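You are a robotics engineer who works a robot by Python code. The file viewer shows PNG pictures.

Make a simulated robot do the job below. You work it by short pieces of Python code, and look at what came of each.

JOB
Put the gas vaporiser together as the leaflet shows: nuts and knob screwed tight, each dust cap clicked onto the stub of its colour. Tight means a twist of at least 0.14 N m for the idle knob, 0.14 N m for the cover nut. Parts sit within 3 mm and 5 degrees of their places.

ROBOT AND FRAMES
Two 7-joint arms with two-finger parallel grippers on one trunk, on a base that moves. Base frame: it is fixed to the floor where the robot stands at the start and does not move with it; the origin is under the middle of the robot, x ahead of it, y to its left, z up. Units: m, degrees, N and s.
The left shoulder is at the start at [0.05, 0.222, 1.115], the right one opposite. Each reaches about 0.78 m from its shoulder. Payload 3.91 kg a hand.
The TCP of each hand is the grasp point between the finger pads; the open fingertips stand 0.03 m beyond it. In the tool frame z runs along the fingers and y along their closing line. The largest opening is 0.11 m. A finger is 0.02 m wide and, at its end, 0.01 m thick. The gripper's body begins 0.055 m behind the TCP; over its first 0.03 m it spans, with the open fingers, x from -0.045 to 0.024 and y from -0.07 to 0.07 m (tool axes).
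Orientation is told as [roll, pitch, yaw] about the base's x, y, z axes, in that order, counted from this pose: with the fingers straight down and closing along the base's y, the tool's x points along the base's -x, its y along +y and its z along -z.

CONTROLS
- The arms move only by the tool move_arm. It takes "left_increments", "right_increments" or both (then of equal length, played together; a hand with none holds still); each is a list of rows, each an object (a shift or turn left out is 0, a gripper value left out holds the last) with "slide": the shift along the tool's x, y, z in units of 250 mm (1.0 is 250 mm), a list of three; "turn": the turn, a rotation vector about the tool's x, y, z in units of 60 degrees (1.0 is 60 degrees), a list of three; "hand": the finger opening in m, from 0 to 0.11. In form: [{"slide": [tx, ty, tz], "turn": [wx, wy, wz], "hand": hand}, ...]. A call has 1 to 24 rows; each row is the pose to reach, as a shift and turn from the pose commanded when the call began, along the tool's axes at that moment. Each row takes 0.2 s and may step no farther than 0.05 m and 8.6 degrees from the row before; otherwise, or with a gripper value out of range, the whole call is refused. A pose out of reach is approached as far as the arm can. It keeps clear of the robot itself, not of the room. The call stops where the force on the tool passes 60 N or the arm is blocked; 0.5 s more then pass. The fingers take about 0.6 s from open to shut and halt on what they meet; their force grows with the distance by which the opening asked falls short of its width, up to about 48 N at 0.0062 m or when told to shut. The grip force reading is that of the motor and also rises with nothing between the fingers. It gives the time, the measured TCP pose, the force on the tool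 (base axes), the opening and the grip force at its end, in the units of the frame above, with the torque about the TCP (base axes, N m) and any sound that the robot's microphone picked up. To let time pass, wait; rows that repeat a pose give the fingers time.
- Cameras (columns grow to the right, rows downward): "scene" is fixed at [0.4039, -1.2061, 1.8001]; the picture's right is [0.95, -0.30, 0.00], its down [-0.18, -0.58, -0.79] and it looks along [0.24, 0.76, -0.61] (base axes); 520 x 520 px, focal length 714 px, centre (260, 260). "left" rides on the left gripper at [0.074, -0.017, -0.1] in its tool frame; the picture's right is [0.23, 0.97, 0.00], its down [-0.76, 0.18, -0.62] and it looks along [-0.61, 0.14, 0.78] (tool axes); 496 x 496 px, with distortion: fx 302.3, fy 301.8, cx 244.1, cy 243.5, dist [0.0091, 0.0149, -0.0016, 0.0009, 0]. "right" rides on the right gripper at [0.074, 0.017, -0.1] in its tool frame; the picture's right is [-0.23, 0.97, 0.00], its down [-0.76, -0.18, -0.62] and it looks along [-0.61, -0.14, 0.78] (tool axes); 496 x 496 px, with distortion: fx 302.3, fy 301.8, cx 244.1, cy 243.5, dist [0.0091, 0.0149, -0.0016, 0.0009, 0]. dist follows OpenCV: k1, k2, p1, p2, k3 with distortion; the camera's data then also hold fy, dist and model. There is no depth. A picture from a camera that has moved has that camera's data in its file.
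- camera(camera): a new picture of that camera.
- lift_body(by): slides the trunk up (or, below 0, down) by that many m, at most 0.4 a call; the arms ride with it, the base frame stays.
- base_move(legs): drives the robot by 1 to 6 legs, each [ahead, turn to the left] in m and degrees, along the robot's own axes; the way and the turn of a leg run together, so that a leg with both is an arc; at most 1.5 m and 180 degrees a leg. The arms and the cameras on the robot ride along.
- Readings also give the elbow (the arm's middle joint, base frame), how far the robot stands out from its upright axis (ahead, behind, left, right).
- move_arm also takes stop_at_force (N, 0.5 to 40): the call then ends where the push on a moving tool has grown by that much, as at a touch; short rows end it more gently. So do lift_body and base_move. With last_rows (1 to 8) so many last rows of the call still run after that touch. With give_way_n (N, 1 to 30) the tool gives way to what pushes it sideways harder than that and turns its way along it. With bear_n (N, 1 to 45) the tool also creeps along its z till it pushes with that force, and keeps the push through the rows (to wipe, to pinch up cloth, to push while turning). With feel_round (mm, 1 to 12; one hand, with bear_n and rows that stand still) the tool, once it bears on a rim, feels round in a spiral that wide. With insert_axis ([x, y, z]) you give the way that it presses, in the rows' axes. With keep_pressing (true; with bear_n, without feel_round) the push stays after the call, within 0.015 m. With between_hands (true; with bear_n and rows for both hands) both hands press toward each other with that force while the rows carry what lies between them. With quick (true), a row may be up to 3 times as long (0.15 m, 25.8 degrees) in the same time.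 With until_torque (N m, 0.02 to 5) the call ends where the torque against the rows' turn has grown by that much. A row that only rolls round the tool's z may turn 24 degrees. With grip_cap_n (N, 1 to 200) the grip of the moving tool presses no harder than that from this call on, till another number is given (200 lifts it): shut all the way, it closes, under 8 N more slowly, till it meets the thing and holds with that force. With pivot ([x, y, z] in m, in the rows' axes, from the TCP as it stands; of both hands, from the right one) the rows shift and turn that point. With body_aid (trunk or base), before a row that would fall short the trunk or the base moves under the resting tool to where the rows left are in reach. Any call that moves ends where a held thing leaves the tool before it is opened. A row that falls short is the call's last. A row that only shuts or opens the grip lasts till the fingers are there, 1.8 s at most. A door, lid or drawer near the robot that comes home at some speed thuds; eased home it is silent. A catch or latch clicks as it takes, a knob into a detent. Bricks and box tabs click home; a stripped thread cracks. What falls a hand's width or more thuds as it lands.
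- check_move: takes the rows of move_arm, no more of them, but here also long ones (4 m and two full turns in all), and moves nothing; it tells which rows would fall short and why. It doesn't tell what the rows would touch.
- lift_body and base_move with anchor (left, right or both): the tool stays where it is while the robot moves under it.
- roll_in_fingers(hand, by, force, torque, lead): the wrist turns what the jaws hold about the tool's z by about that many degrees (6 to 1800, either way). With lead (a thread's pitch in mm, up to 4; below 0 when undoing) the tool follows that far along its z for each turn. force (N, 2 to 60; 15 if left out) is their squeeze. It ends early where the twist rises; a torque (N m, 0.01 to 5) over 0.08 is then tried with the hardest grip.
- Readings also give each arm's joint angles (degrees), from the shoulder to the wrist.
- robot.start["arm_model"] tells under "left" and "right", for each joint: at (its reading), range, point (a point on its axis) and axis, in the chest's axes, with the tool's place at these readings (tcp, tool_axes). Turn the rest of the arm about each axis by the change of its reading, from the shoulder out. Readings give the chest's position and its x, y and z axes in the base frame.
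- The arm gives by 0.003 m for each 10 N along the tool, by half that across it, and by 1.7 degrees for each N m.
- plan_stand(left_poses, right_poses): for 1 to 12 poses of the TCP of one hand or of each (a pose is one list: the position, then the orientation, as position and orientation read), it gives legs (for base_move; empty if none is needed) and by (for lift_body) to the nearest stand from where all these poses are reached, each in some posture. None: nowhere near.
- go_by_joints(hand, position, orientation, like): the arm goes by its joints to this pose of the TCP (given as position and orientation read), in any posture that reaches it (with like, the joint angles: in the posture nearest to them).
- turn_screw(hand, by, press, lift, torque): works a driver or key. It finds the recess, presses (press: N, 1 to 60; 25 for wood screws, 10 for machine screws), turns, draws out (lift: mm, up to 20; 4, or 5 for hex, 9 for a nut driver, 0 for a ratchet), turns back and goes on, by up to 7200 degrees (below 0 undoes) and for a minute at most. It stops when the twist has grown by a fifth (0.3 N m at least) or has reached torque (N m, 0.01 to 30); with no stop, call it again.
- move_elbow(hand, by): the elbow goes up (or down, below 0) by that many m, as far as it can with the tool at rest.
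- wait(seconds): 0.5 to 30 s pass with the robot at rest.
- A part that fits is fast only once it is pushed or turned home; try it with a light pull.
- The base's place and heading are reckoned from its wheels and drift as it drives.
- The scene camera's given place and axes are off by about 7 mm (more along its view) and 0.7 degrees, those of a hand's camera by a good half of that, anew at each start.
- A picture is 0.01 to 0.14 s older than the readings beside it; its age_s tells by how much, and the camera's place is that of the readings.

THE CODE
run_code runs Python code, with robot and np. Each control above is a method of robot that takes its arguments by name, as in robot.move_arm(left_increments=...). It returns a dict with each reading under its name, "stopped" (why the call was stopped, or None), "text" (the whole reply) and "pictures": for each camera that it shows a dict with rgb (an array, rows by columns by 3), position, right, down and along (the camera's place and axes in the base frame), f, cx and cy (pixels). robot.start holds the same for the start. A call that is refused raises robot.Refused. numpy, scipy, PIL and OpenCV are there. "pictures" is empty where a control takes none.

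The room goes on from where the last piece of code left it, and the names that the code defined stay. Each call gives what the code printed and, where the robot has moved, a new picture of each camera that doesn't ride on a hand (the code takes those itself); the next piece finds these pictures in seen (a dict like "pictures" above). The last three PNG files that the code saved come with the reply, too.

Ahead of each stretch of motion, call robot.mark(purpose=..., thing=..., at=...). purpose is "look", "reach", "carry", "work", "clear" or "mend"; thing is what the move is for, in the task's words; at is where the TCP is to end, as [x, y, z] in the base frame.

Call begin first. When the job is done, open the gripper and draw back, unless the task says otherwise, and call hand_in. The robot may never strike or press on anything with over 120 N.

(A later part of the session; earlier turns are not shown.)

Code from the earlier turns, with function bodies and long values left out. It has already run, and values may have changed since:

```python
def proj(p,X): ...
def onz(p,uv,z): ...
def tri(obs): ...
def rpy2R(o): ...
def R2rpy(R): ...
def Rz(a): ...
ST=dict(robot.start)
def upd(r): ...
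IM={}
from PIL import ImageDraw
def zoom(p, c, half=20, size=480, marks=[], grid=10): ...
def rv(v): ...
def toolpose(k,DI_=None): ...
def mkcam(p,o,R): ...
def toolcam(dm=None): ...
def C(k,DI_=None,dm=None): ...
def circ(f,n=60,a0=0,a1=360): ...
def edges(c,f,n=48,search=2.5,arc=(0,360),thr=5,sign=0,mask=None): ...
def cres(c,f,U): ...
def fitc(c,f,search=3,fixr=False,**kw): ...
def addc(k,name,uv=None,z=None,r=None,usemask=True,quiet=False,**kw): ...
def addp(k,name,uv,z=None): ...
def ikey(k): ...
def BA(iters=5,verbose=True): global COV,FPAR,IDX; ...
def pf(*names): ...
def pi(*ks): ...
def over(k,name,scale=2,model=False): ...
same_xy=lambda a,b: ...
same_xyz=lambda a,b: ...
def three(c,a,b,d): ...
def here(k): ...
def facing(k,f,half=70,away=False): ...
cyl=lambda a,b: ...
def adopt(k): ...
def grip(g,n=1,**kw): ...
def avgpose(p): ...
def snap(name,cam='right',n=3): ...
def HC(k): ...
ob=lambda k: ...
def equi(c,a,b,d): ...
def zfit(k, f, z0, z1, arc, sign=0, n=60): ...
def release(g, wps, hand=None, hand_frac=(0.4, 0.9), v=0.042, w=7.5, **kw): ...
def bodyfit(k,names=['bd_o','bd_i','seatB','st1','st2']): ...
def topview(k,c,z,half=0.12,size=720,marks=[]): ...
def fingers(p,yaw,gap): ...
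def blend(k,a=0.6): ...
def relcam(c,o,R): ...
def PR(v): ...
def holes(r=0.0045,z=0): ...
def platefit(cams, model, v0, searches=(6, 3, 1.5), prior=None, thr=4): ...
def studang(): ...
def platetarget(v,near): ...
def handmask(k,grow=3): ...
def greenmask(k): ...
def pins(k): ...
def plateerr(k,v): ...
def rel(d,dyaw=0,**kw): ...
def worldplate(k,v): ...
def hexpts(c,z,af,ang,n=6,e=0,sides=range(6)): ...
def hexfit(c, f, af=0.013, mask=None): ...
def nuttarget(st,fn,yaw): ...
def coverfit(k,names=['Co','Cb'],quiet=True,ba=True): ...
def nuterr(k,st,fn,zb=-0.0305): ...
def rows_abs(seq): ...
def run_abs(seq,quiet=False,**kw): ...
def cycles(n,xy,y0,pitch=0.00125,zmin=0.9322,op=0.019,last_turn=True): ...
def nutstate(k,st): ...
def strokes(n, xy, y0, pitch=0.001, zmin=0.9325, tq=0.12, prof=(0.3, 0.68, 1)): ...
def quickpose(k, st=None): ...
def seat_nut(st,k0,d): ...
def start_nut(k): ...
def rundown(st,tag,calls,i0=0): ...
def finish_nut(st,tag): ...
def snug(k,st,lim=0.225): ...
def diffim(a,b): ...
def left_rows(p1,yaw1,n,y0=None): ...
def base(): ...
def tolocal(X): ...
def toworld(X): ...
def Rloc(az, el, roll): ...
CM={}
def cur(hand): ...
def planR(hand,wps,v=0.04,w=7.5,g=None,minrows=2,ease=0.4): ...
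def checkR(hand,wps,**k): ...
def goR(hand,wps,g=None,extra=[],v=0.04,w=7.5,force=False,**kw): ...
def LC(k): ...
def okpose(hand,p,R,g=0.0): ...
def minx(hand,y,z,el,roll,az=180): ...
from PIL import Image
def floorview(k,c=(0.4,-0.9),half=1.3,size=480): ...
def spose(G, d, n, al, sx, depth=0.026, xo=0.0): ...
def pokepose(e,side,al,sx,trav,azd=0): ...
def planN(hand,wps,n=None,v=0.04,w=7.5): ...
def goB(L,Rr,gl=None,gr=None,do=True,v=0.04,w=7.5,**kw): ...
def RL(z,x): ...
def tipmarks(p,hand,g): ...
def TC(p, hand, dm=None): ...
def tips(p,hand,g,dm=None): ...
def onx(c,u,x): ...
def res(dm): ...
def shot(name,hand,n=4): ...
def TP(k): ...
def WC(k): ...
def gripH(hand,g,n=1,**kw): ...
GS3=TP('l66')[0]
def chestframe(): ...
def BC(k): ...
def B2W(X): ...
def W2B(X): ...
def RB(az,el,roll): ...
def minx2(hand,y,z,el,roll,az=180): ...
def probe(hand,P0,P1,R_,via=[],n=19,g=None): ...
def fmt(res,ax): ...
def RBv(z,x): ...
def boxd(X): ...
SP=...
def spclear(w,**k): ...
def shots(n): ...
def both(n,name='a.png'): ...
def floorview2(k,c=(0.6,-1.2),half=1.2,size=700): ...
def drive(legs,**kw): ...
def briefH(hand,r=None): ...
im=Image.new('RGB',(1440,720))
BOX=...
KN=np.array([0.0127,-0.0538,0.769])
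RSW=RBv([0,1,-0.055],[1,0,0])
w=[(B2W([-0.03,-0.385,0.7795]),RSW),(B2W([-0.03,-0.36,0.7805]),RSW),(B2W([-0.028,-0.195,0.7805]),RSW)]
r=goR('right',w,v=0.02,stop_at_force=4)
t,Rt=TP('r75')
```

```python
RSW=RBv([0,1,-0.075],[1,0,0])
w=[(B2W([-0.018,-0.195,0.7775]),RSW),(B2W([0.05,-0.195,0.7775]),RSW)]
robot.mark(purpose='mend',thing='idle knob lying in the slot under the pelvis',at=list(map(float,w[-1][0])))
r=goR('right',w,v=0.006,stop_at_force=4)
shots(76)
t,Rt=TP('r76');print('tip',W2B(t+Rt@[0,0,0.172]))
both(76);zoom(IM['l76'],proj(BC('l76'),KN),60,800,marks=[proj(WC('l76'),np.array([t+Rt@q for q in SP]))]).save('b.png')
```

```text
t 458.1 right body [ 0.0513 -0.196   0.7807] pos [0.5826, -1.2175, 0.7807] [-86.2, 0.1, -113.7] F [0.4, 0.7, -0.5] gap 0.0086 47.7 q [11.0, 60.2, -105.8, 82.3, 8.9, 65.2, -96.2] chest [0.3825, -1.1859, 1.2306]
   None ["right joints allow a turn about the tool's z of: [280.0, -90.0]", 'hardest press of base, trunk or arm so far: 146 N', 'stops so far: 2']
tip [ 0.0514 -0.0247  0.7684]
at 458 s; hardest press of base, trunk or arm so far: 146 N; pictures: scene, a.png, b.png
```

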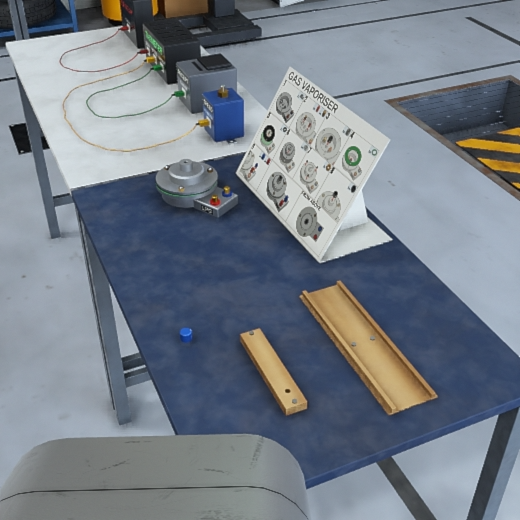

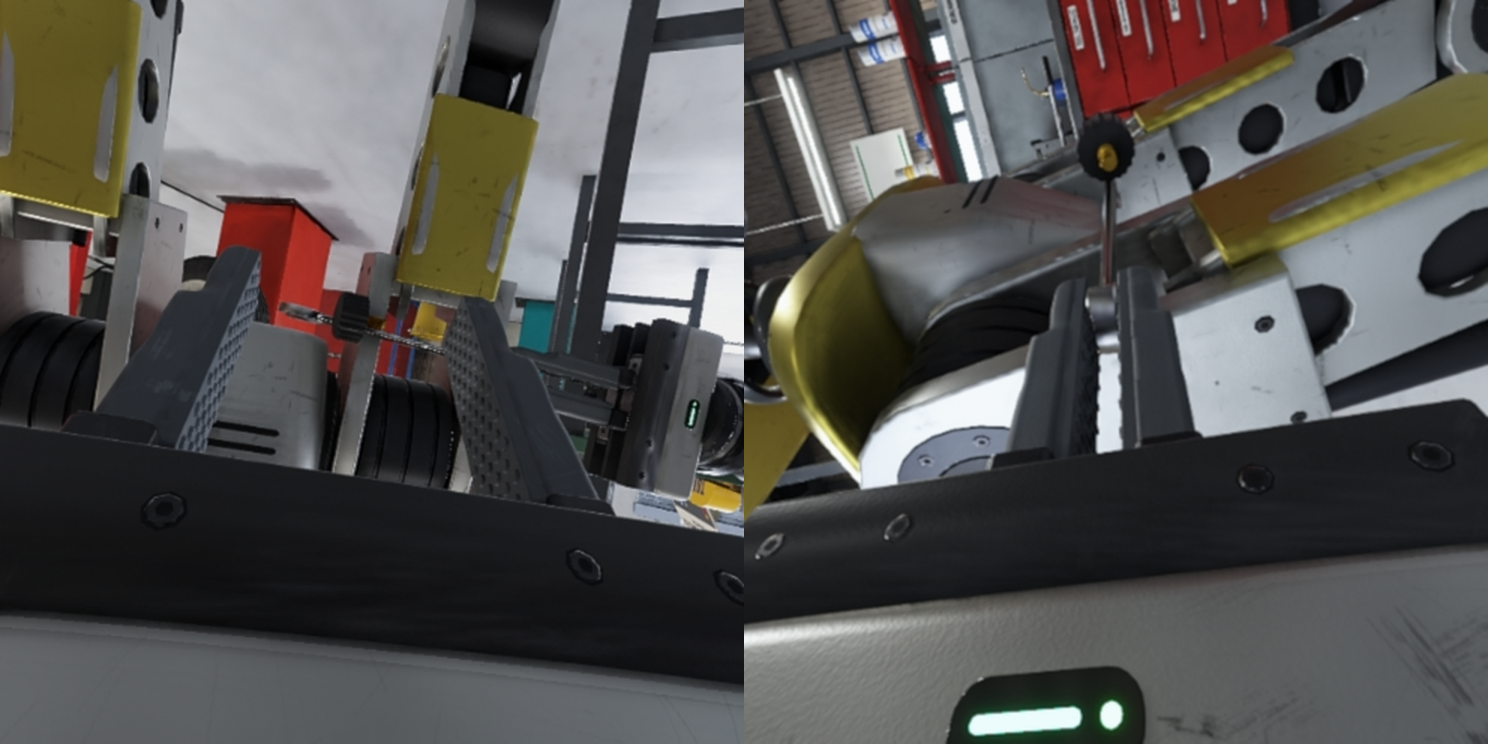

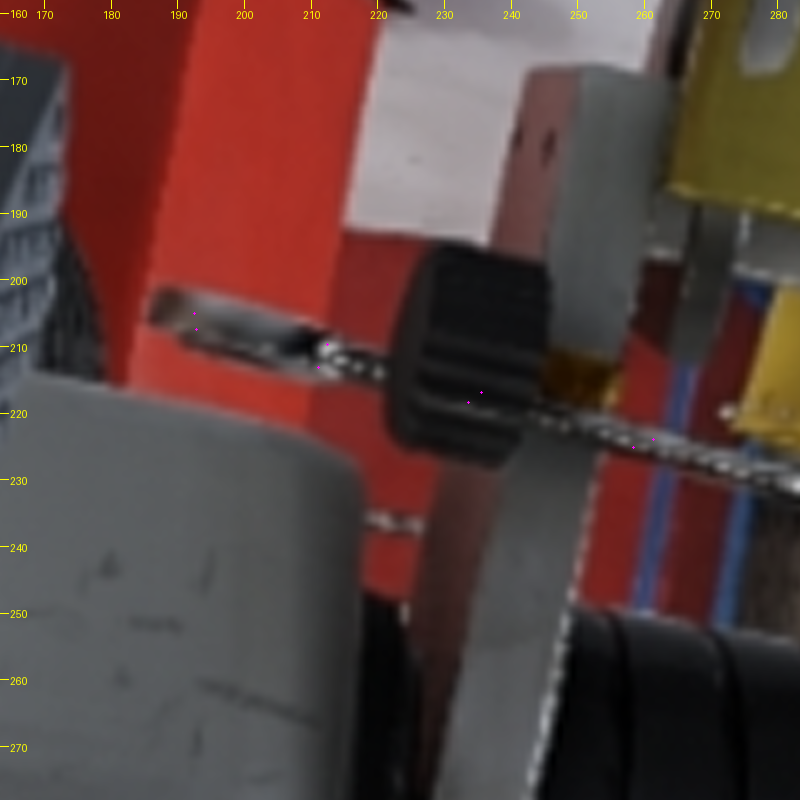

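```python
print(tri([(BC('l76'),np.array([234.,211.3])),(BC('r76'),np.array([240.5,96.5]))]))
w=[(B2W([0.10,-0.197,0.7775]),RSW)]
robot.mark(purpose='mend',thing='idle knob lying in the slot under the pelvis',at=list(map(float,w[-1][0])))
r=goR('right',w,v=0.005,stop_at_force=4)
shots(77)
t,Rt=TP('r77');print('tip',W2B(t+Rt@[0,0,0.172]))
KN=np.array([0.123,-0.067,0.769])
im=Image.new('RGB',(1440,720));[im.paste(zoom(IM[k],proj(BC(k),KN),45,720,marks=[proj(BC(k),KN)]),(720*i,0)) for i,k in enumerate(['l77','r77'])];im.save('a.png')
```

```text
(array([ 0.0741, -0.0578,  0.768 ]), [array([ 0.1, -0.3]), array([-0.3,  0.2])])
t 461.2 right body [ 0.1006 -0.2001  0.78  ] pos [0.6061, -1.174, 0.78] [-86.2, 0.1, -113.8] F [-0.4, 0.0, 0.7] gap 0.0086 47.9 q [16.1, 60.0, -104.0, 81.1, 7.5, 65.9, -88.8] chest [0.3825, -1.1859, 1.2306]
   None ["right joints allow a turn about the tool's z of: [280.0, -90.0]", 'hardest press of base, trunk or arm so far: 146 N', 'stops so far: 2']
tip [ 0.1009 -0.0283  0.7683]
at 461 s; hardest press of base, trunk or arm so far: 146 N; pictures: scene, a.png
```

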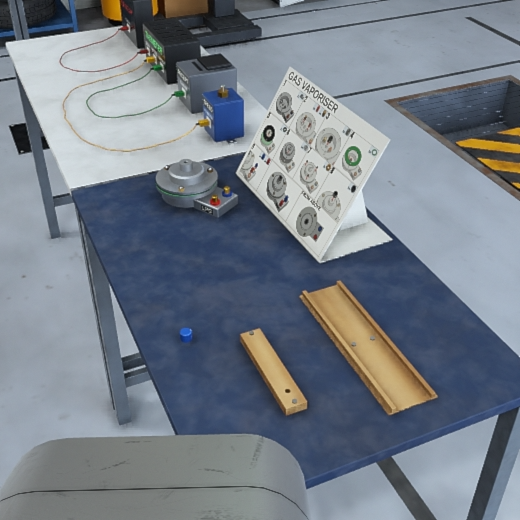

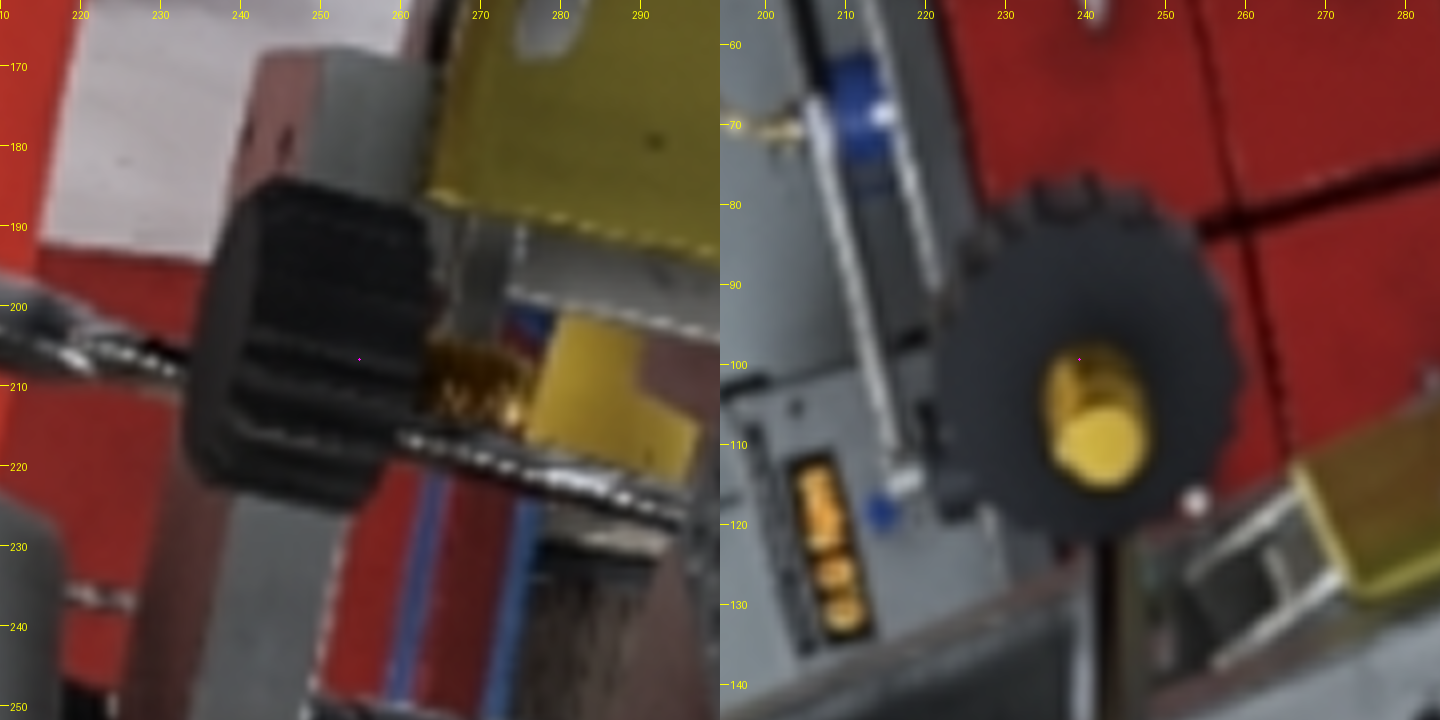

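```python
e_,res_=tri([(BC('l77'),np.array([275.8,211.5])),(BC('r77'),np.array([242.3,110.3]))]);print('end',e_,res_)
u_,res_=tri([(BC('l77'),np.array([260.3,208.])),(BC('r77'),np.array([241.,103.3]))]);print('under',u_,res_,np.linalg.norm(e_-u_))
ax=(e_-u_)/np.linalg.norm(e_-u_);print(ax,np.degrees(np.arctan2(-ax[0],-ax[1])))
def ringpts(c,a,r,n=36):
    a=np.array(a)/np.linalg.norm(a);b=np.cross(a,[0.3,0.2,1.]);b/=np.linalg.norm(b);d=np.cross(a,b);t=np.linspace(0,2*np.pi,n,endpoint=False)
    return c+r*(np.outer(np.cos(t),b)+np.outer(np.sin(t),d))
def knobmodel(u,a,L=0.012,H=0.014,R=0.0135): return [ringpts(u,a,R),ringpts(u-a*H,a,R),np.r_[ringpts(u+a*L,a,0.004,16),ringpts(u,a,0.004,16)]]
im=Image.new('RGB',(1440,720));[im.paste(zoom(IM[k],proj(BC(k),u_),35,720,marks=[proj(BC(k),m) for m in knobmodel(u_,ax,np.linalg.norm(e_-u_))]),(720*i,0)) for i,k in enumerate(['l77','r77'])];im.save('a.png')
im=Image.new('RGB',(1488,992))
for i,k in enumerate(['r46','r47','r48','r49','r50','r51']):
    a=zoom(IM[k],(243,190),70,496);ImageDraw.Draw(a).text((200,480),k+' '+str(IM[k]['tcp'])+' %.4f'%IM[k]['gap'],fill=(255,255,0));im.paste(a,(496*(i%3),496*(i//3)))
im.save('b.png')
```

```text
end [ 0.1194 -0.0834  0.7686] [array([ 0. , -0.1]), array([-0.1,  0. ])]
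under [ 0.1211 -0.0713  0.7686] [array([ 0.1, -0.3]), array([-0.3,  0.1])] 0.012157899637157604
[-0.14   -0.9901  0.004 ] 8.050281265048026
at 461 s; hardest press of base, trunk or arm so far: 146 N; pictures: a.png, b.png
```

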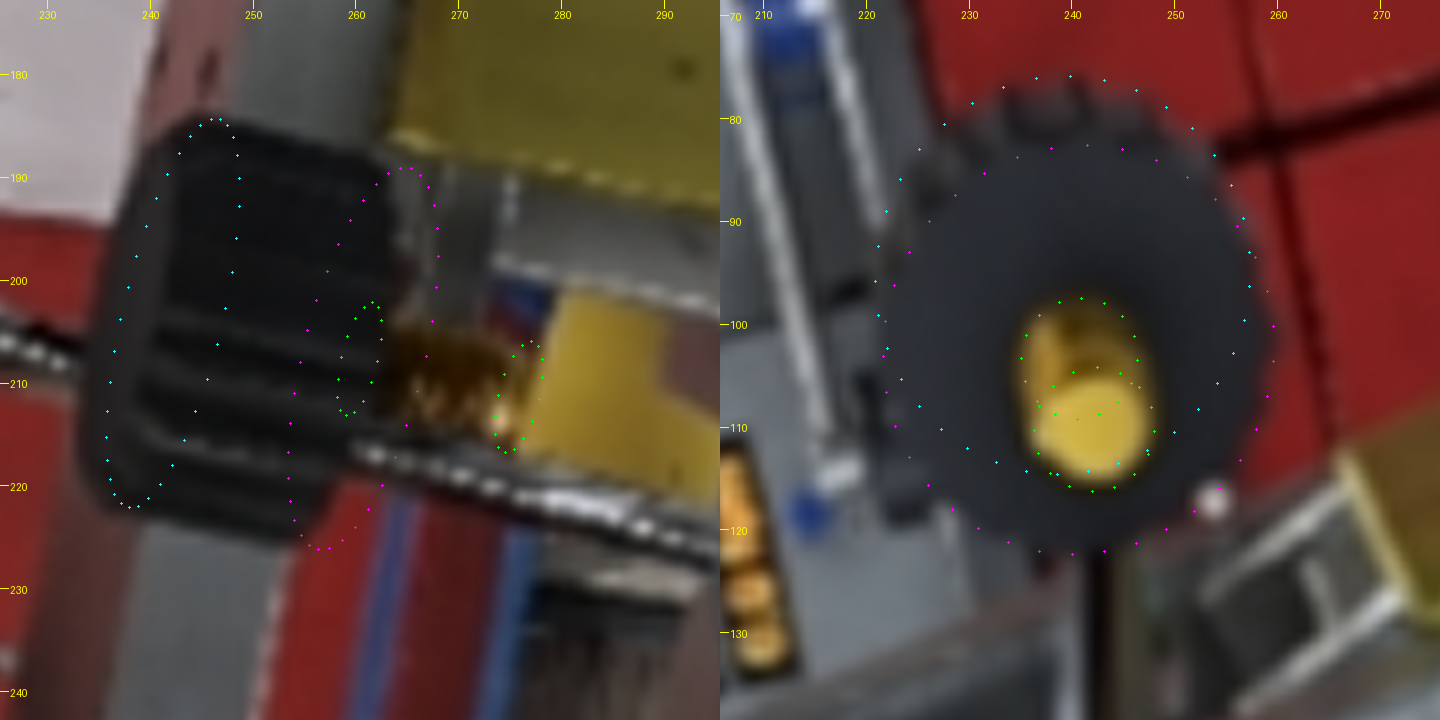

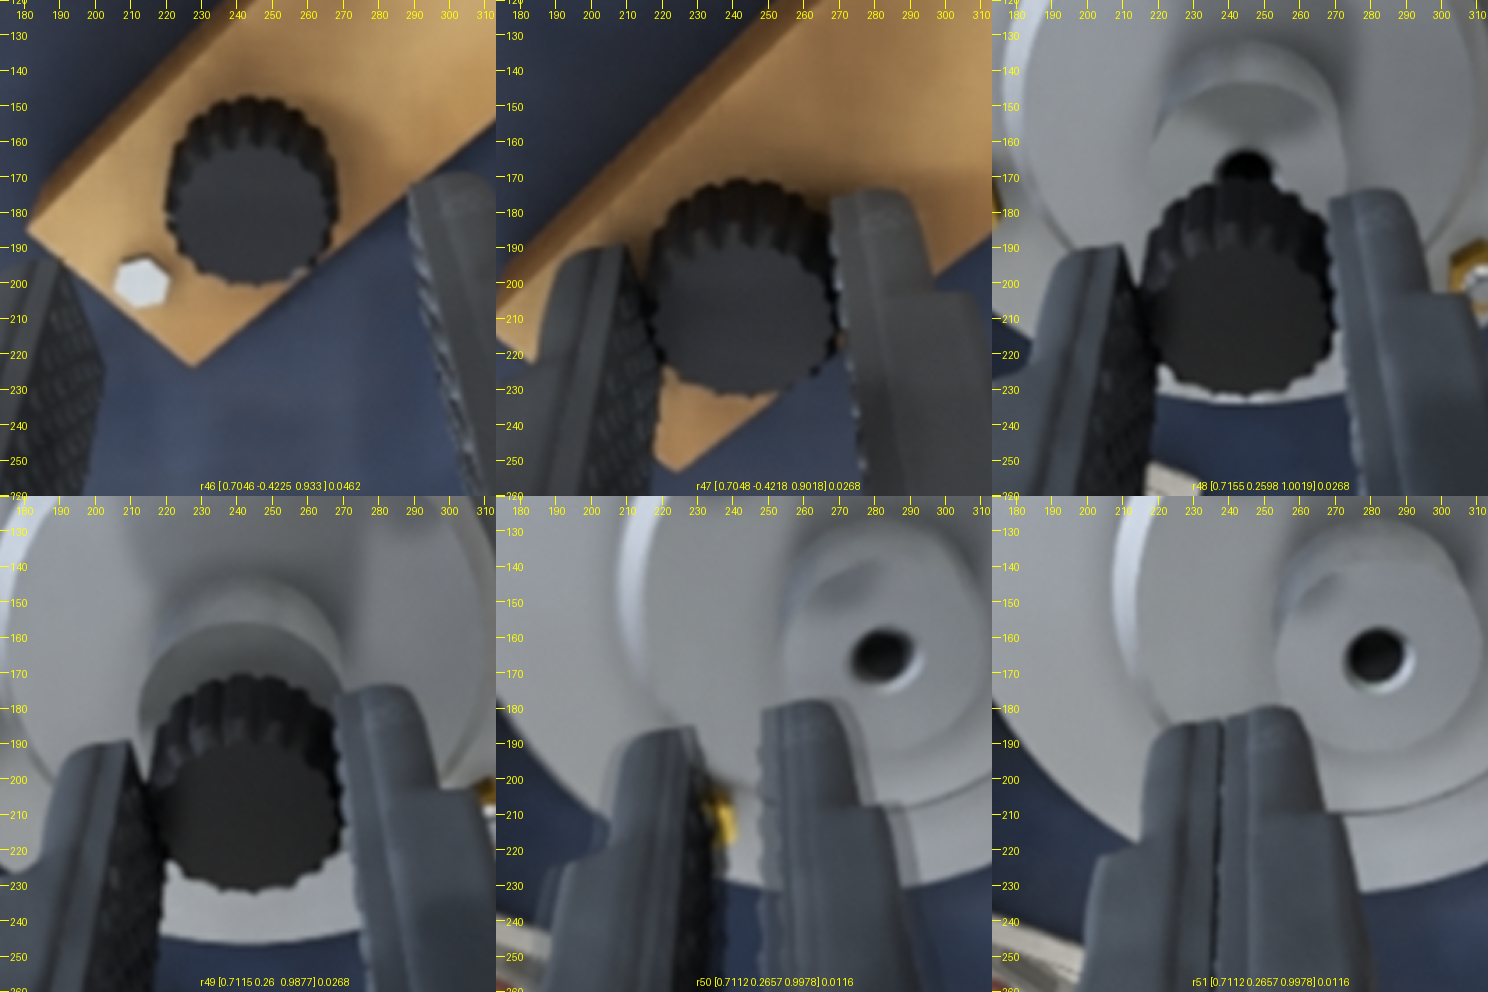

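```python
def grid3(x,y,z,n=(3,3,4)): return np.array([[a,b,c] for a in np.linspace(*x,n[0]) for b in np.linspace(*y,n[1]) for c in np.linspace(*z,n[2])])
def gpts(g):
    F=np.r_[grid3((-.01,.01),(g/2,g/2+.011),(.01,.03),(5,4,5)),grid3((-.01,.01),(g/2,g/2+.018),(-.055,.01),(3,2,10))]
    F=np.r_[F,F*[1,-1,1]]
    B=np.r_[grid3((-.045,.024),(-.07,.07),(-.085,-.055),(8,15,3)),grid3((.05,.1),(-.045,.01),(-.13,-.08))]
    return F,B
def sd(P):
    out=[]
    for lo,hi in BOX:
        q=np.maximum(lo-P,P-hi);out.append(np.linalg.norm(np.maximum(q,0),axis=1)+np.minimum(q.max(1),0))
    return np.min(out)
def kgrip(c,a,rho,s,cam,zk,xk):
    # c head centre, a axis toward the shank; head centre at tool (xk,0,zk); cam=+1: camera on the upper side
    up=np.array([0,0,1.]);f=np.cross(up,a);f/=np.linalg.norm(f)   # f: forward, horizontal
    rad=np.cos(np.radians(rho))*up+np.sin(np.radians(rho))*f
    s_=np.radians(s);z=-np.cos(s_)*rad+np.sin(s_)*a;x=cam*(np.sin(s_)*rad+np.cos(s_)*a);R_=np.c_[x,np.cross(z,x),z]
    return c-R_@[cam*xk,0,zk],R_
def cover_(s,zk,xk):
    # length of the head's contact line that lies at least 3 mm inside the pad (radially)
    s_=np.radians(s);t=np.linspace(-.007,.007,29);ok=np.ones(29,bool)
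    for o in(-.003,.003):
        x=xk+t*np.cos(s_)+o*np.sin(s_);z=zk+t*np.sin(s_)-o*np.cos(s_);ok&=(abs(x)<.01)&(z<.03)
    return ok.mean()*14
aK=np.array([-np.sin(np.radians(5)),-np.cos(np.radians(5)),0]);cK=np.array([0.137,-0.0625,0.7686])
F,B=gpts(0.036);out=[]
for cam in(1,-1):
  for s in(15,25,35,45,55,65):
    best=None
    for rho in range(0,50,3):
      for zk in np.arange(0.018,0.03,0.001):
        for xk in(-0.004,-0.002,0,0.002):
            cv=cover_(s,zk,xk)
            if cv<11: continue
            p,R_=kgrip(cK,aK,rho,s,cam,zk,xk);a=sd(p+F@R_.T);b=sd(p+B@R_.T);sc=min(a,b-0.002)
            if best is None or sc>best[0]: best=(round(sc,4),rho,round(zk,3),xk,round(cv,1),round(a,4),round(b,4))
    p,R_=kgrip(cK,aK,best[1],s,cam,best[2],best[3]);Rw_=Rz(chestframe()[1])@R_
    print(cam,s,np.array(best),checkR('left',[(B2W(p-R_[:,2]*0.05+[0.01,0,0]),Rw_)])[:150])
```

```text
1 15 [-0.0003 24.      0.026  -0.002  11.1    -0.0003  0.0039] 16 left hand would fall short: row 16 (row 16: joint 7 at its end (1 is at the shoulder); short by 0.002 m and 5.0 degrees; another posture of the arm
1 25 [-0.0022 27.      0.025  -0.002  12.1    -0.0022  0.0038] 16 left hand would fall short: row 14, 15, 16 (row 14: joint 7 at its end (1 is at the shoulder); short by 0.003 m and 6.0 degrees; another posture of
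1 35 [-0.0035 30.      0.025  -0.002  11.1    -0.0035  0.002 ] 16 left hand would fall short: row 13, 14, 15, 16 (row 13: joint 7 at its end (1 is at the shoulder); short by 0.003 m and 6.0 degrees; another postur
1 45 [-0.0048 33.      0.025  -0.002  11.1    -0.0048 -0.0017] 16 left hand would fall short: row 12, 13, 14, 15, 16 (row 12: joint 7 at its end (1 is at the shoulder); short by 0.003 m and 4.0 degrees; another po
1 55 [-0.0059 42.      0.024  -0.004  11.1    -0.0059 -0.0013] 16 left hand would fall short: row 11, 12, 13, 14, 15, 16 (row 11: joint 7 at its end (1 is at the shoulder); short by 0.001 m and 3.0 degrees; anothe
1 65 [-0.0083 48.      0.025  -0.004  11.1    -0.0063 -0.0063] 17 left hand would fall short: row 12, 13, 14, 15, 16, 17 (row 12: joint 7 at its end (1 is at the shoulder); short by 0.004 m and 8.0 degrees; anothe
-1 15 [-0.0003 24.      0.026  -0.002  11.1    -0.0003  0.0044] 14 every row is in reach
-1 25 [-0.0014 24.      0.025  -0.002  12.1    -0.0014  0.0016] 13 every row is in reach
-1 35 [-0.0026 27.      0.025  -0.002  11.1    -0.0026  0.0024] 13 every row is in reach
-1 45 [-0.0039 30.      0.025  -0.002  11.1    -0.0039  0.0013] 14 every row is in reach
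-1 55 [-0.0063 30.      0.024  -0.004  11.1    -0.0038 -0.0043] 14 every row is in reach
-1 65 [-0.0178 30.      0.025  -0.004  11.1    -0.0031 -0.0158] 15 every row is in reach
at 461 s; hardest press of base, trunk or arm so far: 146 N; pictures: scene
```

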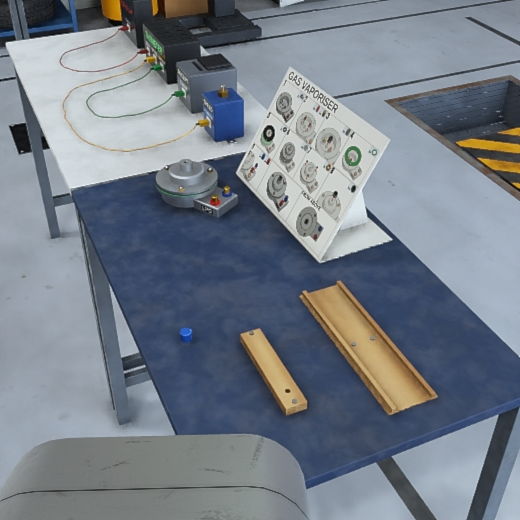

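```python
w=[(B2W([0.084,-0.20,0.7785]),RSW),(B2W([0.083,-0.24,0.779]),RSW),(B2W([0.085,-0.30,0.780]),RSW),(B2W([0.11,-0.37,0.79]),RSW),(B2W([0.22,-0.385,0.88]),RSW)]
cl=np.array(spclear(w,v=0.02));print(cl)
robot.mark(purpose='mend',thing='spanner, out of the slot',at=list(map(float,w[-1][0])))
if cl.min()>0.007:
    r=goR('right',w,v=0.02)
    KC=np.array([0.1213,-0.069,0.7686]);RK=RB(185,38,0);RKl=Rz(-chestframe()[1])@RK
    pK=KC-RKl@[0.002,0,0.024]
    print(checkR('left',[(B2W(pK-RKl[:,2]*0.028),RK),(B2W(pK),RK)]))
    robot.mark(purpose='mend',thing='idle knob',at=list(map(float,B2W(pK))))
    if r and not r['stopped']: r=goR('left',[(B2W(pK-RKl[:,2]*0.028),RK)],g=0.046,v=0.025)
shots(78)
im=Image.new('RGB',(1440,720));im.paste(zoom(IM['l78'],proj(BC('l78'),u_),60,720,marks=[proj(BC('l78'),m) for m in knobmodel(u_,aK)]),(0,0));im.paste(zoom(IM['r78'],(248,248),248,720,grid=50),(720,0));im.save('a.png')
```

```text
[0.009 0.009 0.01  0.01  0.01  0.01  0.011 0.012 0.015 0.018 0.024 0.037 0.049 0.062 0.075 0.09  0.106 0.118 0.122]
t 465.5 right body [ 0.2193 -0.3854  0.8828] pos [0.8235, -1.1396, 0.8828] [-86.2, 0.1, -113.8] F [-0.4, 0.2, 0.1] gap 0.0086 48.3 q [35.6, 74.8, -102.5, 64.6, 1.8, 96.9, -66.2] chest [0.3825, -1.1859, 1.231]
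   None ["right joints allow a turn about the tool's z of: [250.0, -110.0]", 'hardest press of base, trunk or arm so far: 146 N', 'stops so far: 2']
5 every row is in reach
t 466.8 left body [ 0.1545 -0.0676  0.8128] pos [0.5047, -1.0721, 0.8128] [-0.2, -38.1, -108.8] F [0.4, 0.2, -0.3] gap 0.0462 0.0 q [54.6, 2.2, -107.4, 88.7, 93.3, -70.1, -90.6] chest [0.3808, -1.1865, 1.2307]
   None ["left joints allow a turn about the tool's z of: [80.0, -260.0]", 'hardest press of base, trunk or arm so far: 146 N', 'stops so far: 2']
at 467 s; hardest press of base, trunk or arm so far: 146 N; pictures: scene, a.png
```

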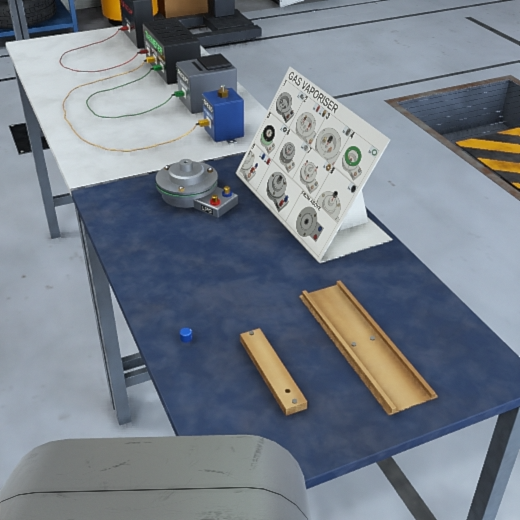

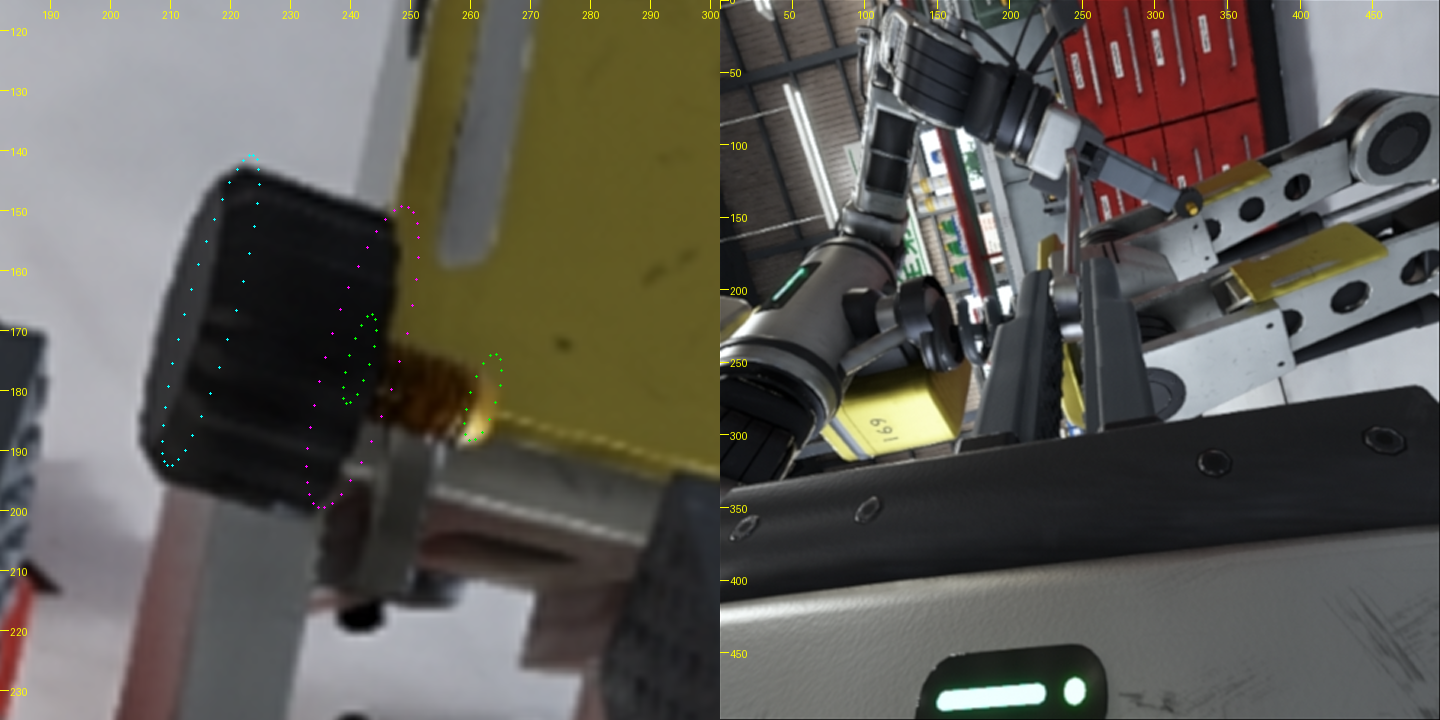

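```python
t,Rt=TP('l78');kc=B2W(KC+[0,0.0012,0]);kt=Rt.T@(kc-t);print('knob in tool',kt)
pG=kc-Rt@[0.002,0,0.0235];CM.pop('left',None);RG=Rz(-1.0)@Rt
r=goR('left',[(pG,RG)],g=0.038,v=0.012,stop_at_force=4)
shots(79)
im=Image.new('RGB',(1440,720));im.paste(zoom(IM['l79'],(238,200),60,720,marks=[proj(BC('l79'),m) for m in knobmodel(u_,aK)]),(0,0));im.paste(zoom(IM['r79'],proj(BC('r79'),u_),40,720),(720,0));im.save('a.png')
t,Rt=TP('l79');print(Rt.T@(B2W(KC+[0,0.0012,0])-t))
```

```text
knob in tool [ 0.0018 -0.0025  0.0551]
t 468.6 left body [ 0.1356 -0.0681  0.7892] pos [0.4976, -1.0895, 0.7892] [-0.3, -38.2, -109.7] F [0.0, 0.1, -0.1] gap 0.0383 0.0 q [51.3, 1.0, -109.5, 86.5, 90.9, -68.3, -91.5] chest [0.3809, -1.1864, 1.2307]
   None ["left joints allow a turn about the tool's z of: [0.0, 0.0]", 'hardest press of base, trunk or arm so far: 146 N', 'stops so far: 2']
[ 0.0021 -0.0011  0.0246]
at 469 s; hardest press of base, trunk or arm so far: 146 N; pictures: scene, a.png
```

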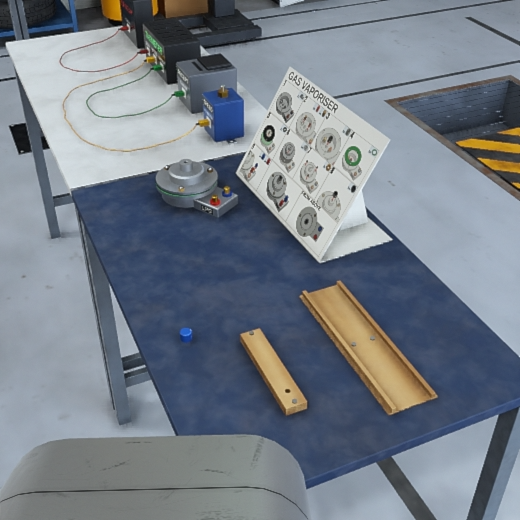

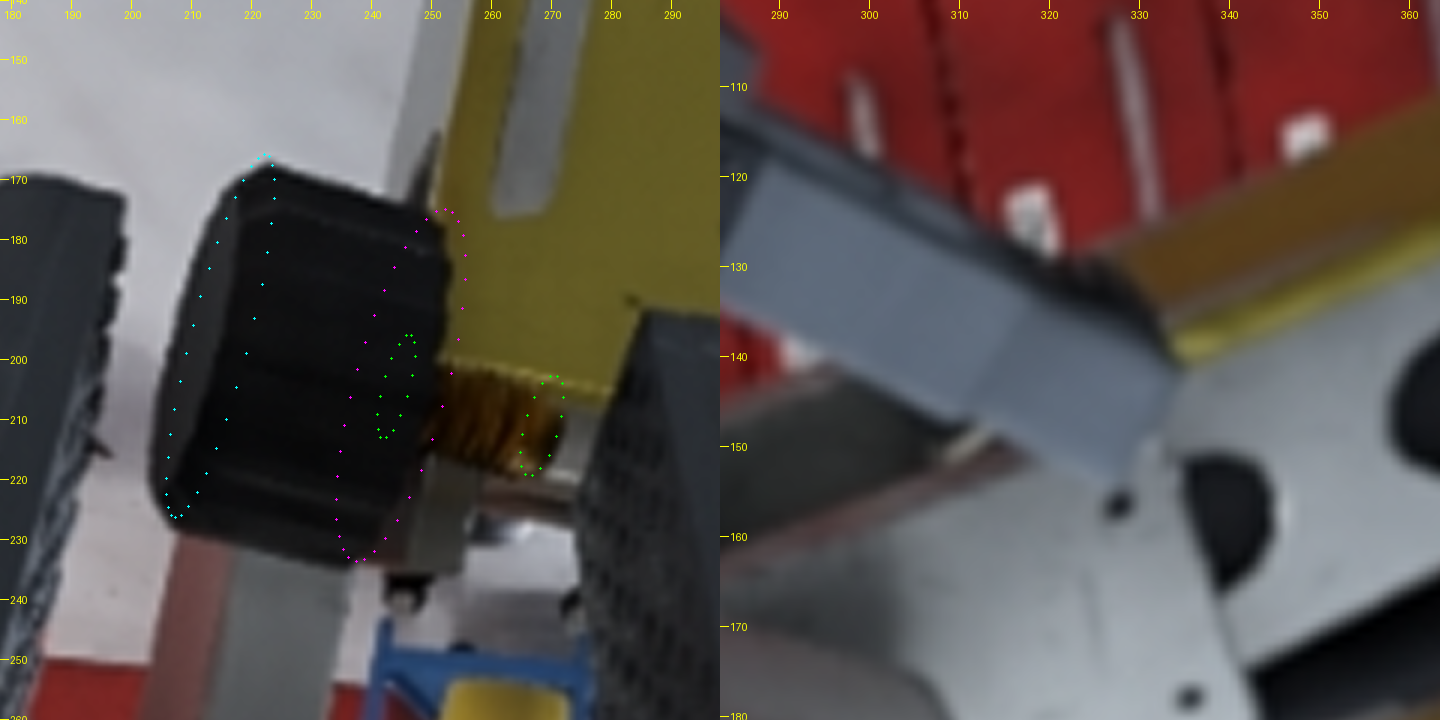

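```python
r=gripH('left',0.0,grip_cap_n=12)
shots(80)
if 0.023<ST['left_finger_gap']<0.031:
    p0,R0_=cur('left')
    r=goR('left',[(p0-R0_[:,2]*0.012+[0,0,0.008],R0_)],v=0.015)
shots(81)
im=Image.new('RGB',(1440,720));[im.paste(zoom(IM[k],(238,200),60,720),(720*i,0)) for i,k in enumerate(['l80','l81'])];im.save('a.png')
```

```text
t 470.0 left body [ 0.1342 -0.0674  0.7887] pos [0.4963, -1.0905, 0.7887] [-0.2, -38.2, -109.7] F [0.3, -0.9, -0.2] gap 0.0283 11.5 q [51.3, 1.2, -109.5, 86.7, 90.8, -68.3, -91.5] chest [0.3808, -1.1864, 1.2307]
   None ['left_mean force: [0.29, -0.06, 0.08]', 'right_mean force: [-0.07, 0.04, -0.01]', "left joints allow a turn about the tool's z of: [0.0, 0.0]", 'hardest press of base, trunk or arm so far: 146 N', 'stops so far: 2']
t 471.1 left body [ 0.1428 -0.0679  0.8078] pos [0.5003, -1.0828, 0.8078] [-0.2, -38.2, -109.7] F [-0.9, 0.4, 0.5] gap 0.0282 11.1 q [53.2, 1.9, -108.0, 89.0, 91.9, -69.9, -90.3] chest [0.3808, -1.1864, 1.2307]
   None ["left joints allow a turn about the tool's z of: [80.0, -260.0]", 'hardest press of base, trunk or arm so far: 146 N', 'stops so far: 2']
at 471 s; hardest press of base, trunk or arm so far: 146 N; pictures: scene, a.png
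```

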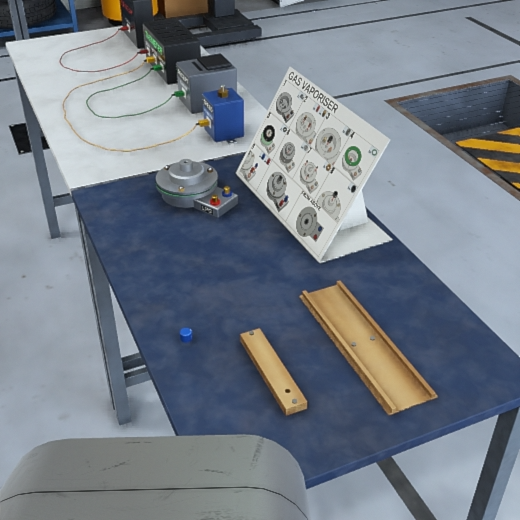

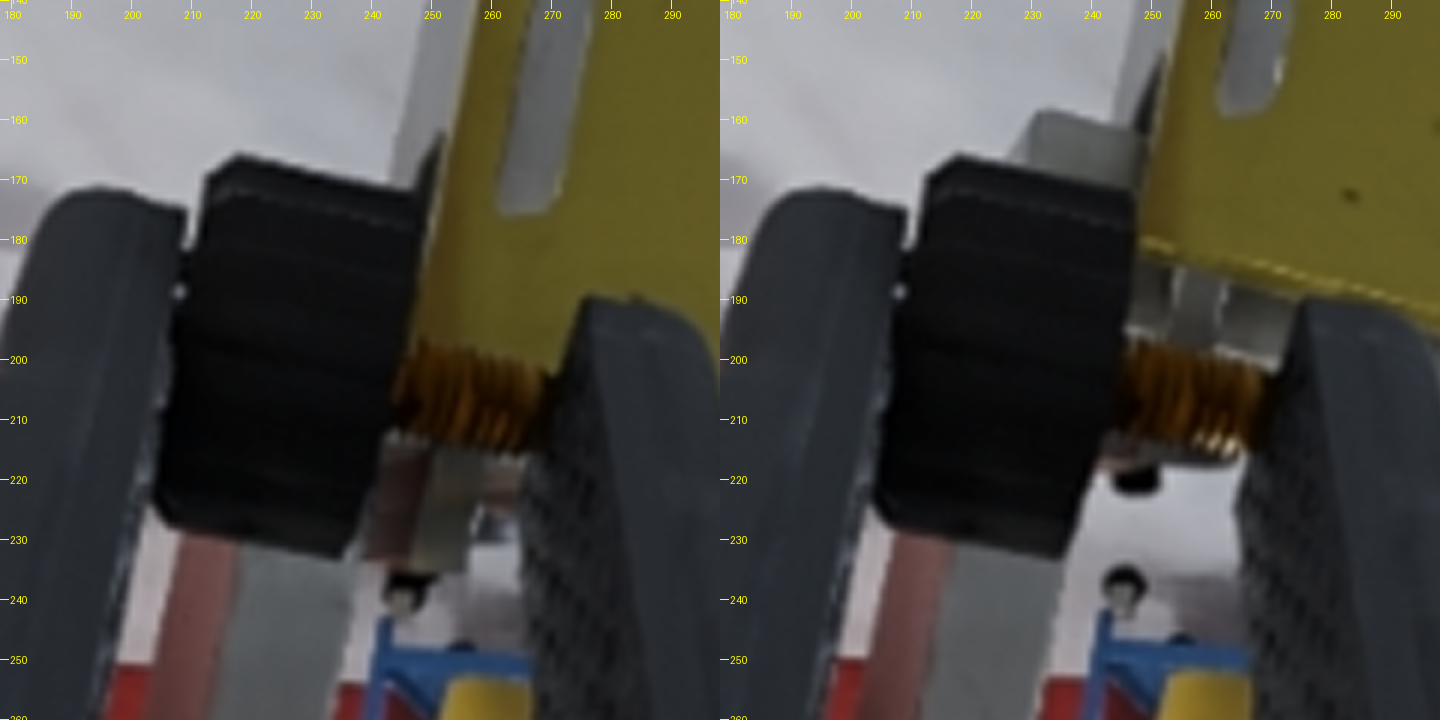

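```python
CM.pop('right',None)
Lw=[(B2W([0.21,-0.03,0.87]),RB(195,25,0)),(B2W([0.34,0.2,0.96]),RB(275,5,0)),(B2W([0.23,0.43,0.99]),RB(359,0,0))]
robot.mark(purpose='mend',thing='idle knob',at=[1.06,-0.498,0.99])
r=goR('left',Lw)
if r and not r['stopped']:
    w=[(B2W([0.33,-0.25,0.94]),RBv([0,1,-0.02],[1,0,0])),(B2W([0.36,-0.06,0.957]),RBv([0,1,0],[1,0,0]))];cl=np.array(spclear(w));print(cl.min())
    robot.mark(purpose='mend',thing='spanner',at=list(map(float,w[-1][0])))
    if cl.min()>0.03: r=goR('right',w)
if r and not r['stopped']:
    robot.mark(purpose='mend',thing='idle knob',at=[1.06,-0.498,0.99])
    r=drive([[0.335,-59.3],[0.24,0]])
shots(82);both(82)
```

```text
t 477.4 left body [0.2256 0.4302 0.9896] pos [0.0787, -0.8064, 0.9896] [-0.1, -0.2, 65.8] F [-0.8, 0.3, -0.1] gap 0.0282 10.6 q [82.6, 112.9, -96.3, 131.5, 83.4, -78.0, 18.4] chest [0.3823, -1.1856, 1.2302]
   None ["left joints allow a turn about the tool's z of: [190.0, -150.0]", 'hardest press of base, trunk or arm so far: 146 N', 'stops so far: 2']
0.127
t 480.2 right body [ 0.3619 -0.0613  0.9569] pos [0.5824, -0.8791, 0.9569] [-89.5, 0.2, -113.7] F [0.1, 0.0, -1.0] gap 0.0086 47.6 q [51.8, 51.9, -93.9, 98.1, 3.1, 43.5, -43.7] chest [0.3811, -1.186, 1.2303]
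   None ["right joints allow a turn about the tool's z of: [250.0, -170.0]", 'hardest press of base, trunk or arm so far: 146 N', 'stops so far: 2']
base [ 0.8755 -0.9521  9.6   ]
t 484.9 left body [0.2256 0.431  0.991 ] pos [1.0238, -0.4884, 0.991] [0.0, -0.2, 8.7] F [-0.4, 0.6, -0.4] gap 0.0282 11.0 q [82.4, 112.8, -96.5, 131.5, 83.2, -77.8, 18.4] chest [0.8724, -0.9507, 1.2312]
t 484.9 right body [ 0.3617 -0.0608  0.9591] pos [1.2392, -0.9509, 0.9591] [-89.8, 0.0, -170.7] F [-0.5, 0.3, -0.2] gap 0.0086 48.1 q [51.6, 51.8, -93.7, 98.0, 3.3, 43.7, -43.8] chest [0.8724, -0.9507, 1.2312]
   None ['hardest press of base, trunk or arm so far: 146 N', 'stops so far: 2']
at 485 s; hardest press of base, trunk or arm so far: 146 N; pictures: scene, a.png
```

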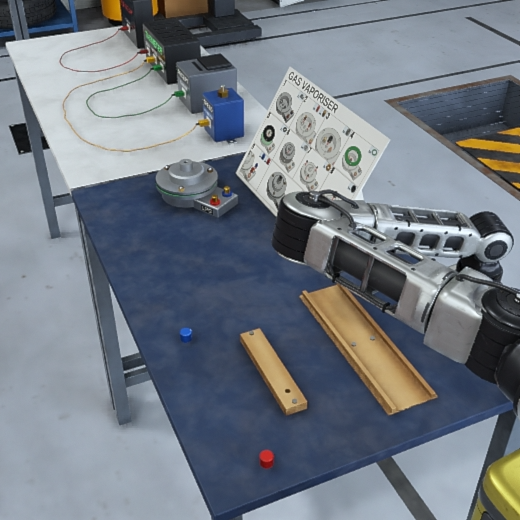

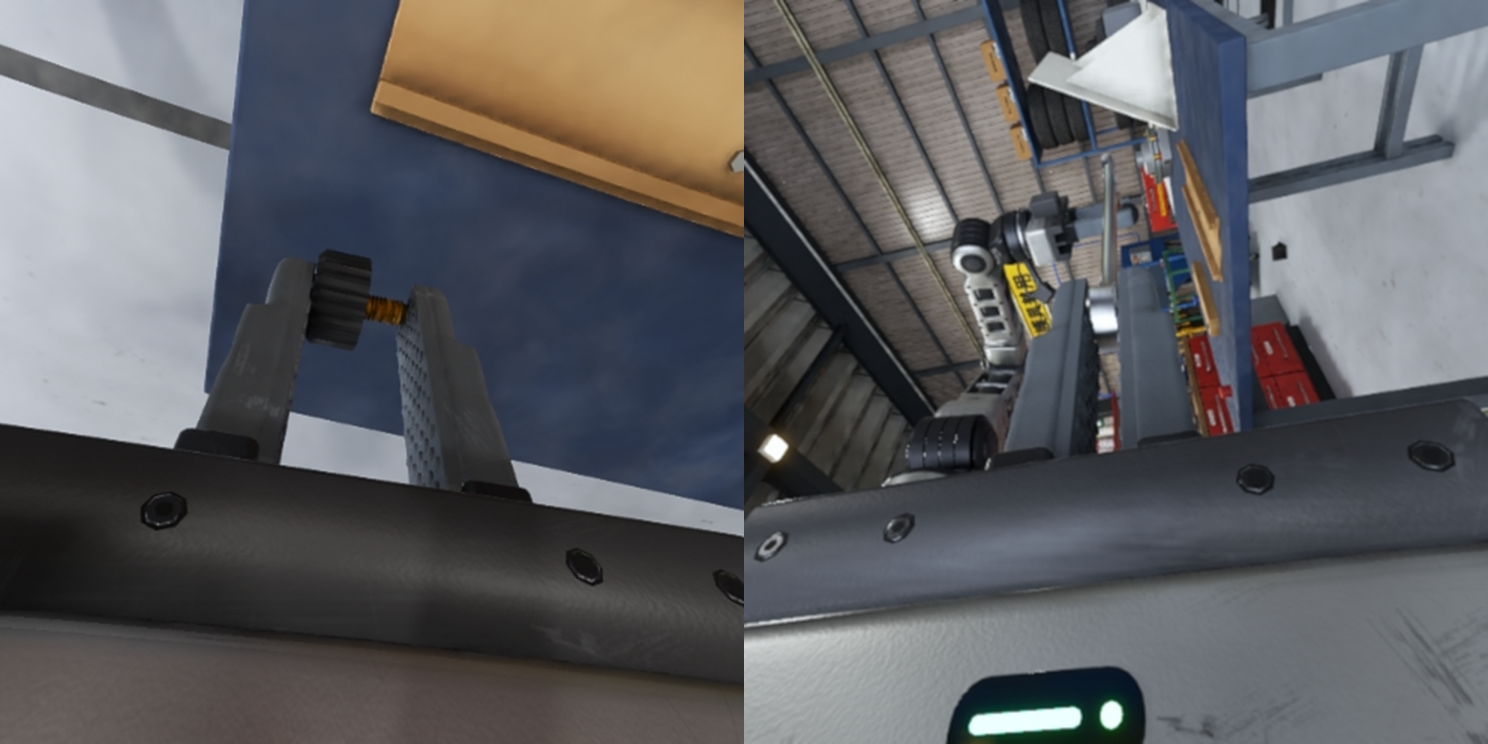

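```python
def azof(v): return np.degrees(np.arctan2(v[1],v[0]))
c=WC('l82');ZT=0.8495
co=onz(c,np.array([137.,261.3]),ZT);e1=onz(c,np.array([162.5,0]),ZT);e2=onz(c,np.array([495,338.5]),ZT)
print(co,azof(co-e1),azof(e2-co)-90)
c0=WC('l62');co0=onz(c0,np.array([207.,274]),ZT);f1=onz(c0,np.array([0,200.5]),ZT);f2=onz(c0,np.array([380,0.]),ZT);print(co0,azof(co0-f1),azof(f2-co0)-90)
tha=(azof(co-e1)+azof(e2-co)-90)/2;dth=tha-(azof(co0-f1)+azof(f2-co0)-90)/2
GSn=co+Rz(dth)@(GS3-co0);azSn=-72.2+dth;print('spanner grip now',GSn,azSn)
for dx in(0.11,0.08):
    KP=co+Rz(tha)@[-dx,0.045,0];aT=Rz(tha)@[0,1,0];RI=np.c_[[0,0,1.],np.cross(aT,[0,0,1.]),aT];pI=KP-aT*0.029+[0,0,0.0135]
    print(dx,W2B(KP),W2B(pI),checkR('left',[(KP+[0,0,0.04],rpy2R([0,0,tha])),(KP+[0,0,0.1],rpy2R([0,0,tha]))]))
    print(checkR('left',[(GSn+[0,0,0.05],rpy2R([0,0,azSn])),(pI-aT*0.03+[0,0,0.05],rpy2R([0,60,tha-90])),(pI-aT*0.04,RI),(pI,RI)]))
print(R2rpy(RI),rpy2R([0,90,tha-90]).round(2),RI.round(2))
```

```text
[ 1.1926 -0.5382  0.8495] 5.4485039684818855 5.171272616751764
[ 1.1716 -0.5241  0.8495] 6.575800319100752 5.764228889283174
spanner grip now [ 1.1156 -0.3059  0.8809] -73.06012631157515
0.11 [0.2774 0.4069 0.8495] [0.2753 0.378  0.863 ] 6 every row is in reach
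27 left hand would fall short: row 22, 23, 24 (row 22: joint 3, 6 at its end (1 is at the shoulder); short by 0.009 m and 5.0 degrees; another posture of the arm reaches the last pose; with body_aid the robot looks for a place from which the rows are in reach)
0.08 [0.3074 0.4047 0.8495] [0.3052 0.3758 0.863 ] 7 every row is in reach
26 left hand would fall short: row 23, 24 (row 23: joint 3, 6 at its end (1 is at the shoulder); short by 0.009 m and 8.0 degrees; another posture of the arm reaches the last pose; with body_aid the robot looks for a place from which the rows are in reach)
solution.py:74: UserWarning: Gimbal lock detected. Setting third angle to zero since it is not possible to uniquely determine all angles.
[84.6901 90.      0.    ] [[ 0.    1.   -0.09]
 [ 0.    0.09  1.  ]
 [ 1.    0.   -0.  ]] [[ 0.    1.   -0.09]
 [ 0.    0.09  1.  ]
 [ 1.   -0.    0.  ]]
at 485 s; hardest press of base, trunk or arm so far: 146 N; pictures: scene
```

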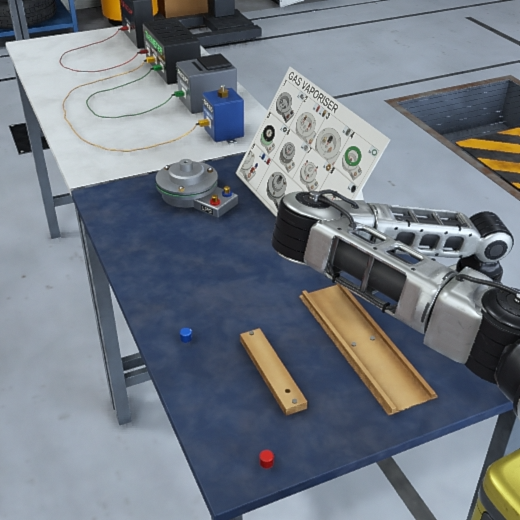

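```python
import warnings;warnings.filterwarnings('ignore')
for ob in(10,15,20,25):
  for dx in(0.08,0.055):
    KP=co+Rz(tha)@[-dx,0.036,0];aT=Rz(tha-ob)@[0,1,0];RI=rpy2R([0,90,tha-90-ob]);pI=KP-aT*0.023+[0,0,0.0135]
    print(ob,dx,checkR('left',[(GSn+[0,0,0.05],rpy2R([0,0,azSn])),(pI-aT*0.02+[0,0,0.05],rpy2R([0,60,tha-90-ob])),(pI-aT*0.025+[0,0,0.008],RI),(pI,RI)])[:140])
```

```text
10 0.08 26 left hand would fall short: row 22, 23, 24 (row 22: joint 3, 6 at its end (1 is at the shoulder); short by 0.011 m and 8.0 degrees; anoth
10 0.055 26 left hand would fall short: row 22, 23, 24 (row 22: joint 3, 6 at its end (1 is at the shoulder); short by 0.004 m and 4.0 degrees; anoth
15 0.08 26 left hand would fall short: row 21, 22, 23, 24 (row 21: joint 3, 6 at its end (1 is at the shoulder); short by 0.004 m and 4.0 degrees; a
15 0.055 26 left hand would fall short: row 22, 23, 24 (row 22: joint 3, 6 at its end (1 is at the shoulder); short by 0.01 m and 7.0 degrees; anothe
20 0.08 27 every row is in reach
20 0.055 27 every row is in reach
25 0.08 27 every row is in reach
25 0.055 27 every row is in reach
at 485 s; hardest press of base, trunk or arm so far: 146 N; pictures: scene
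```

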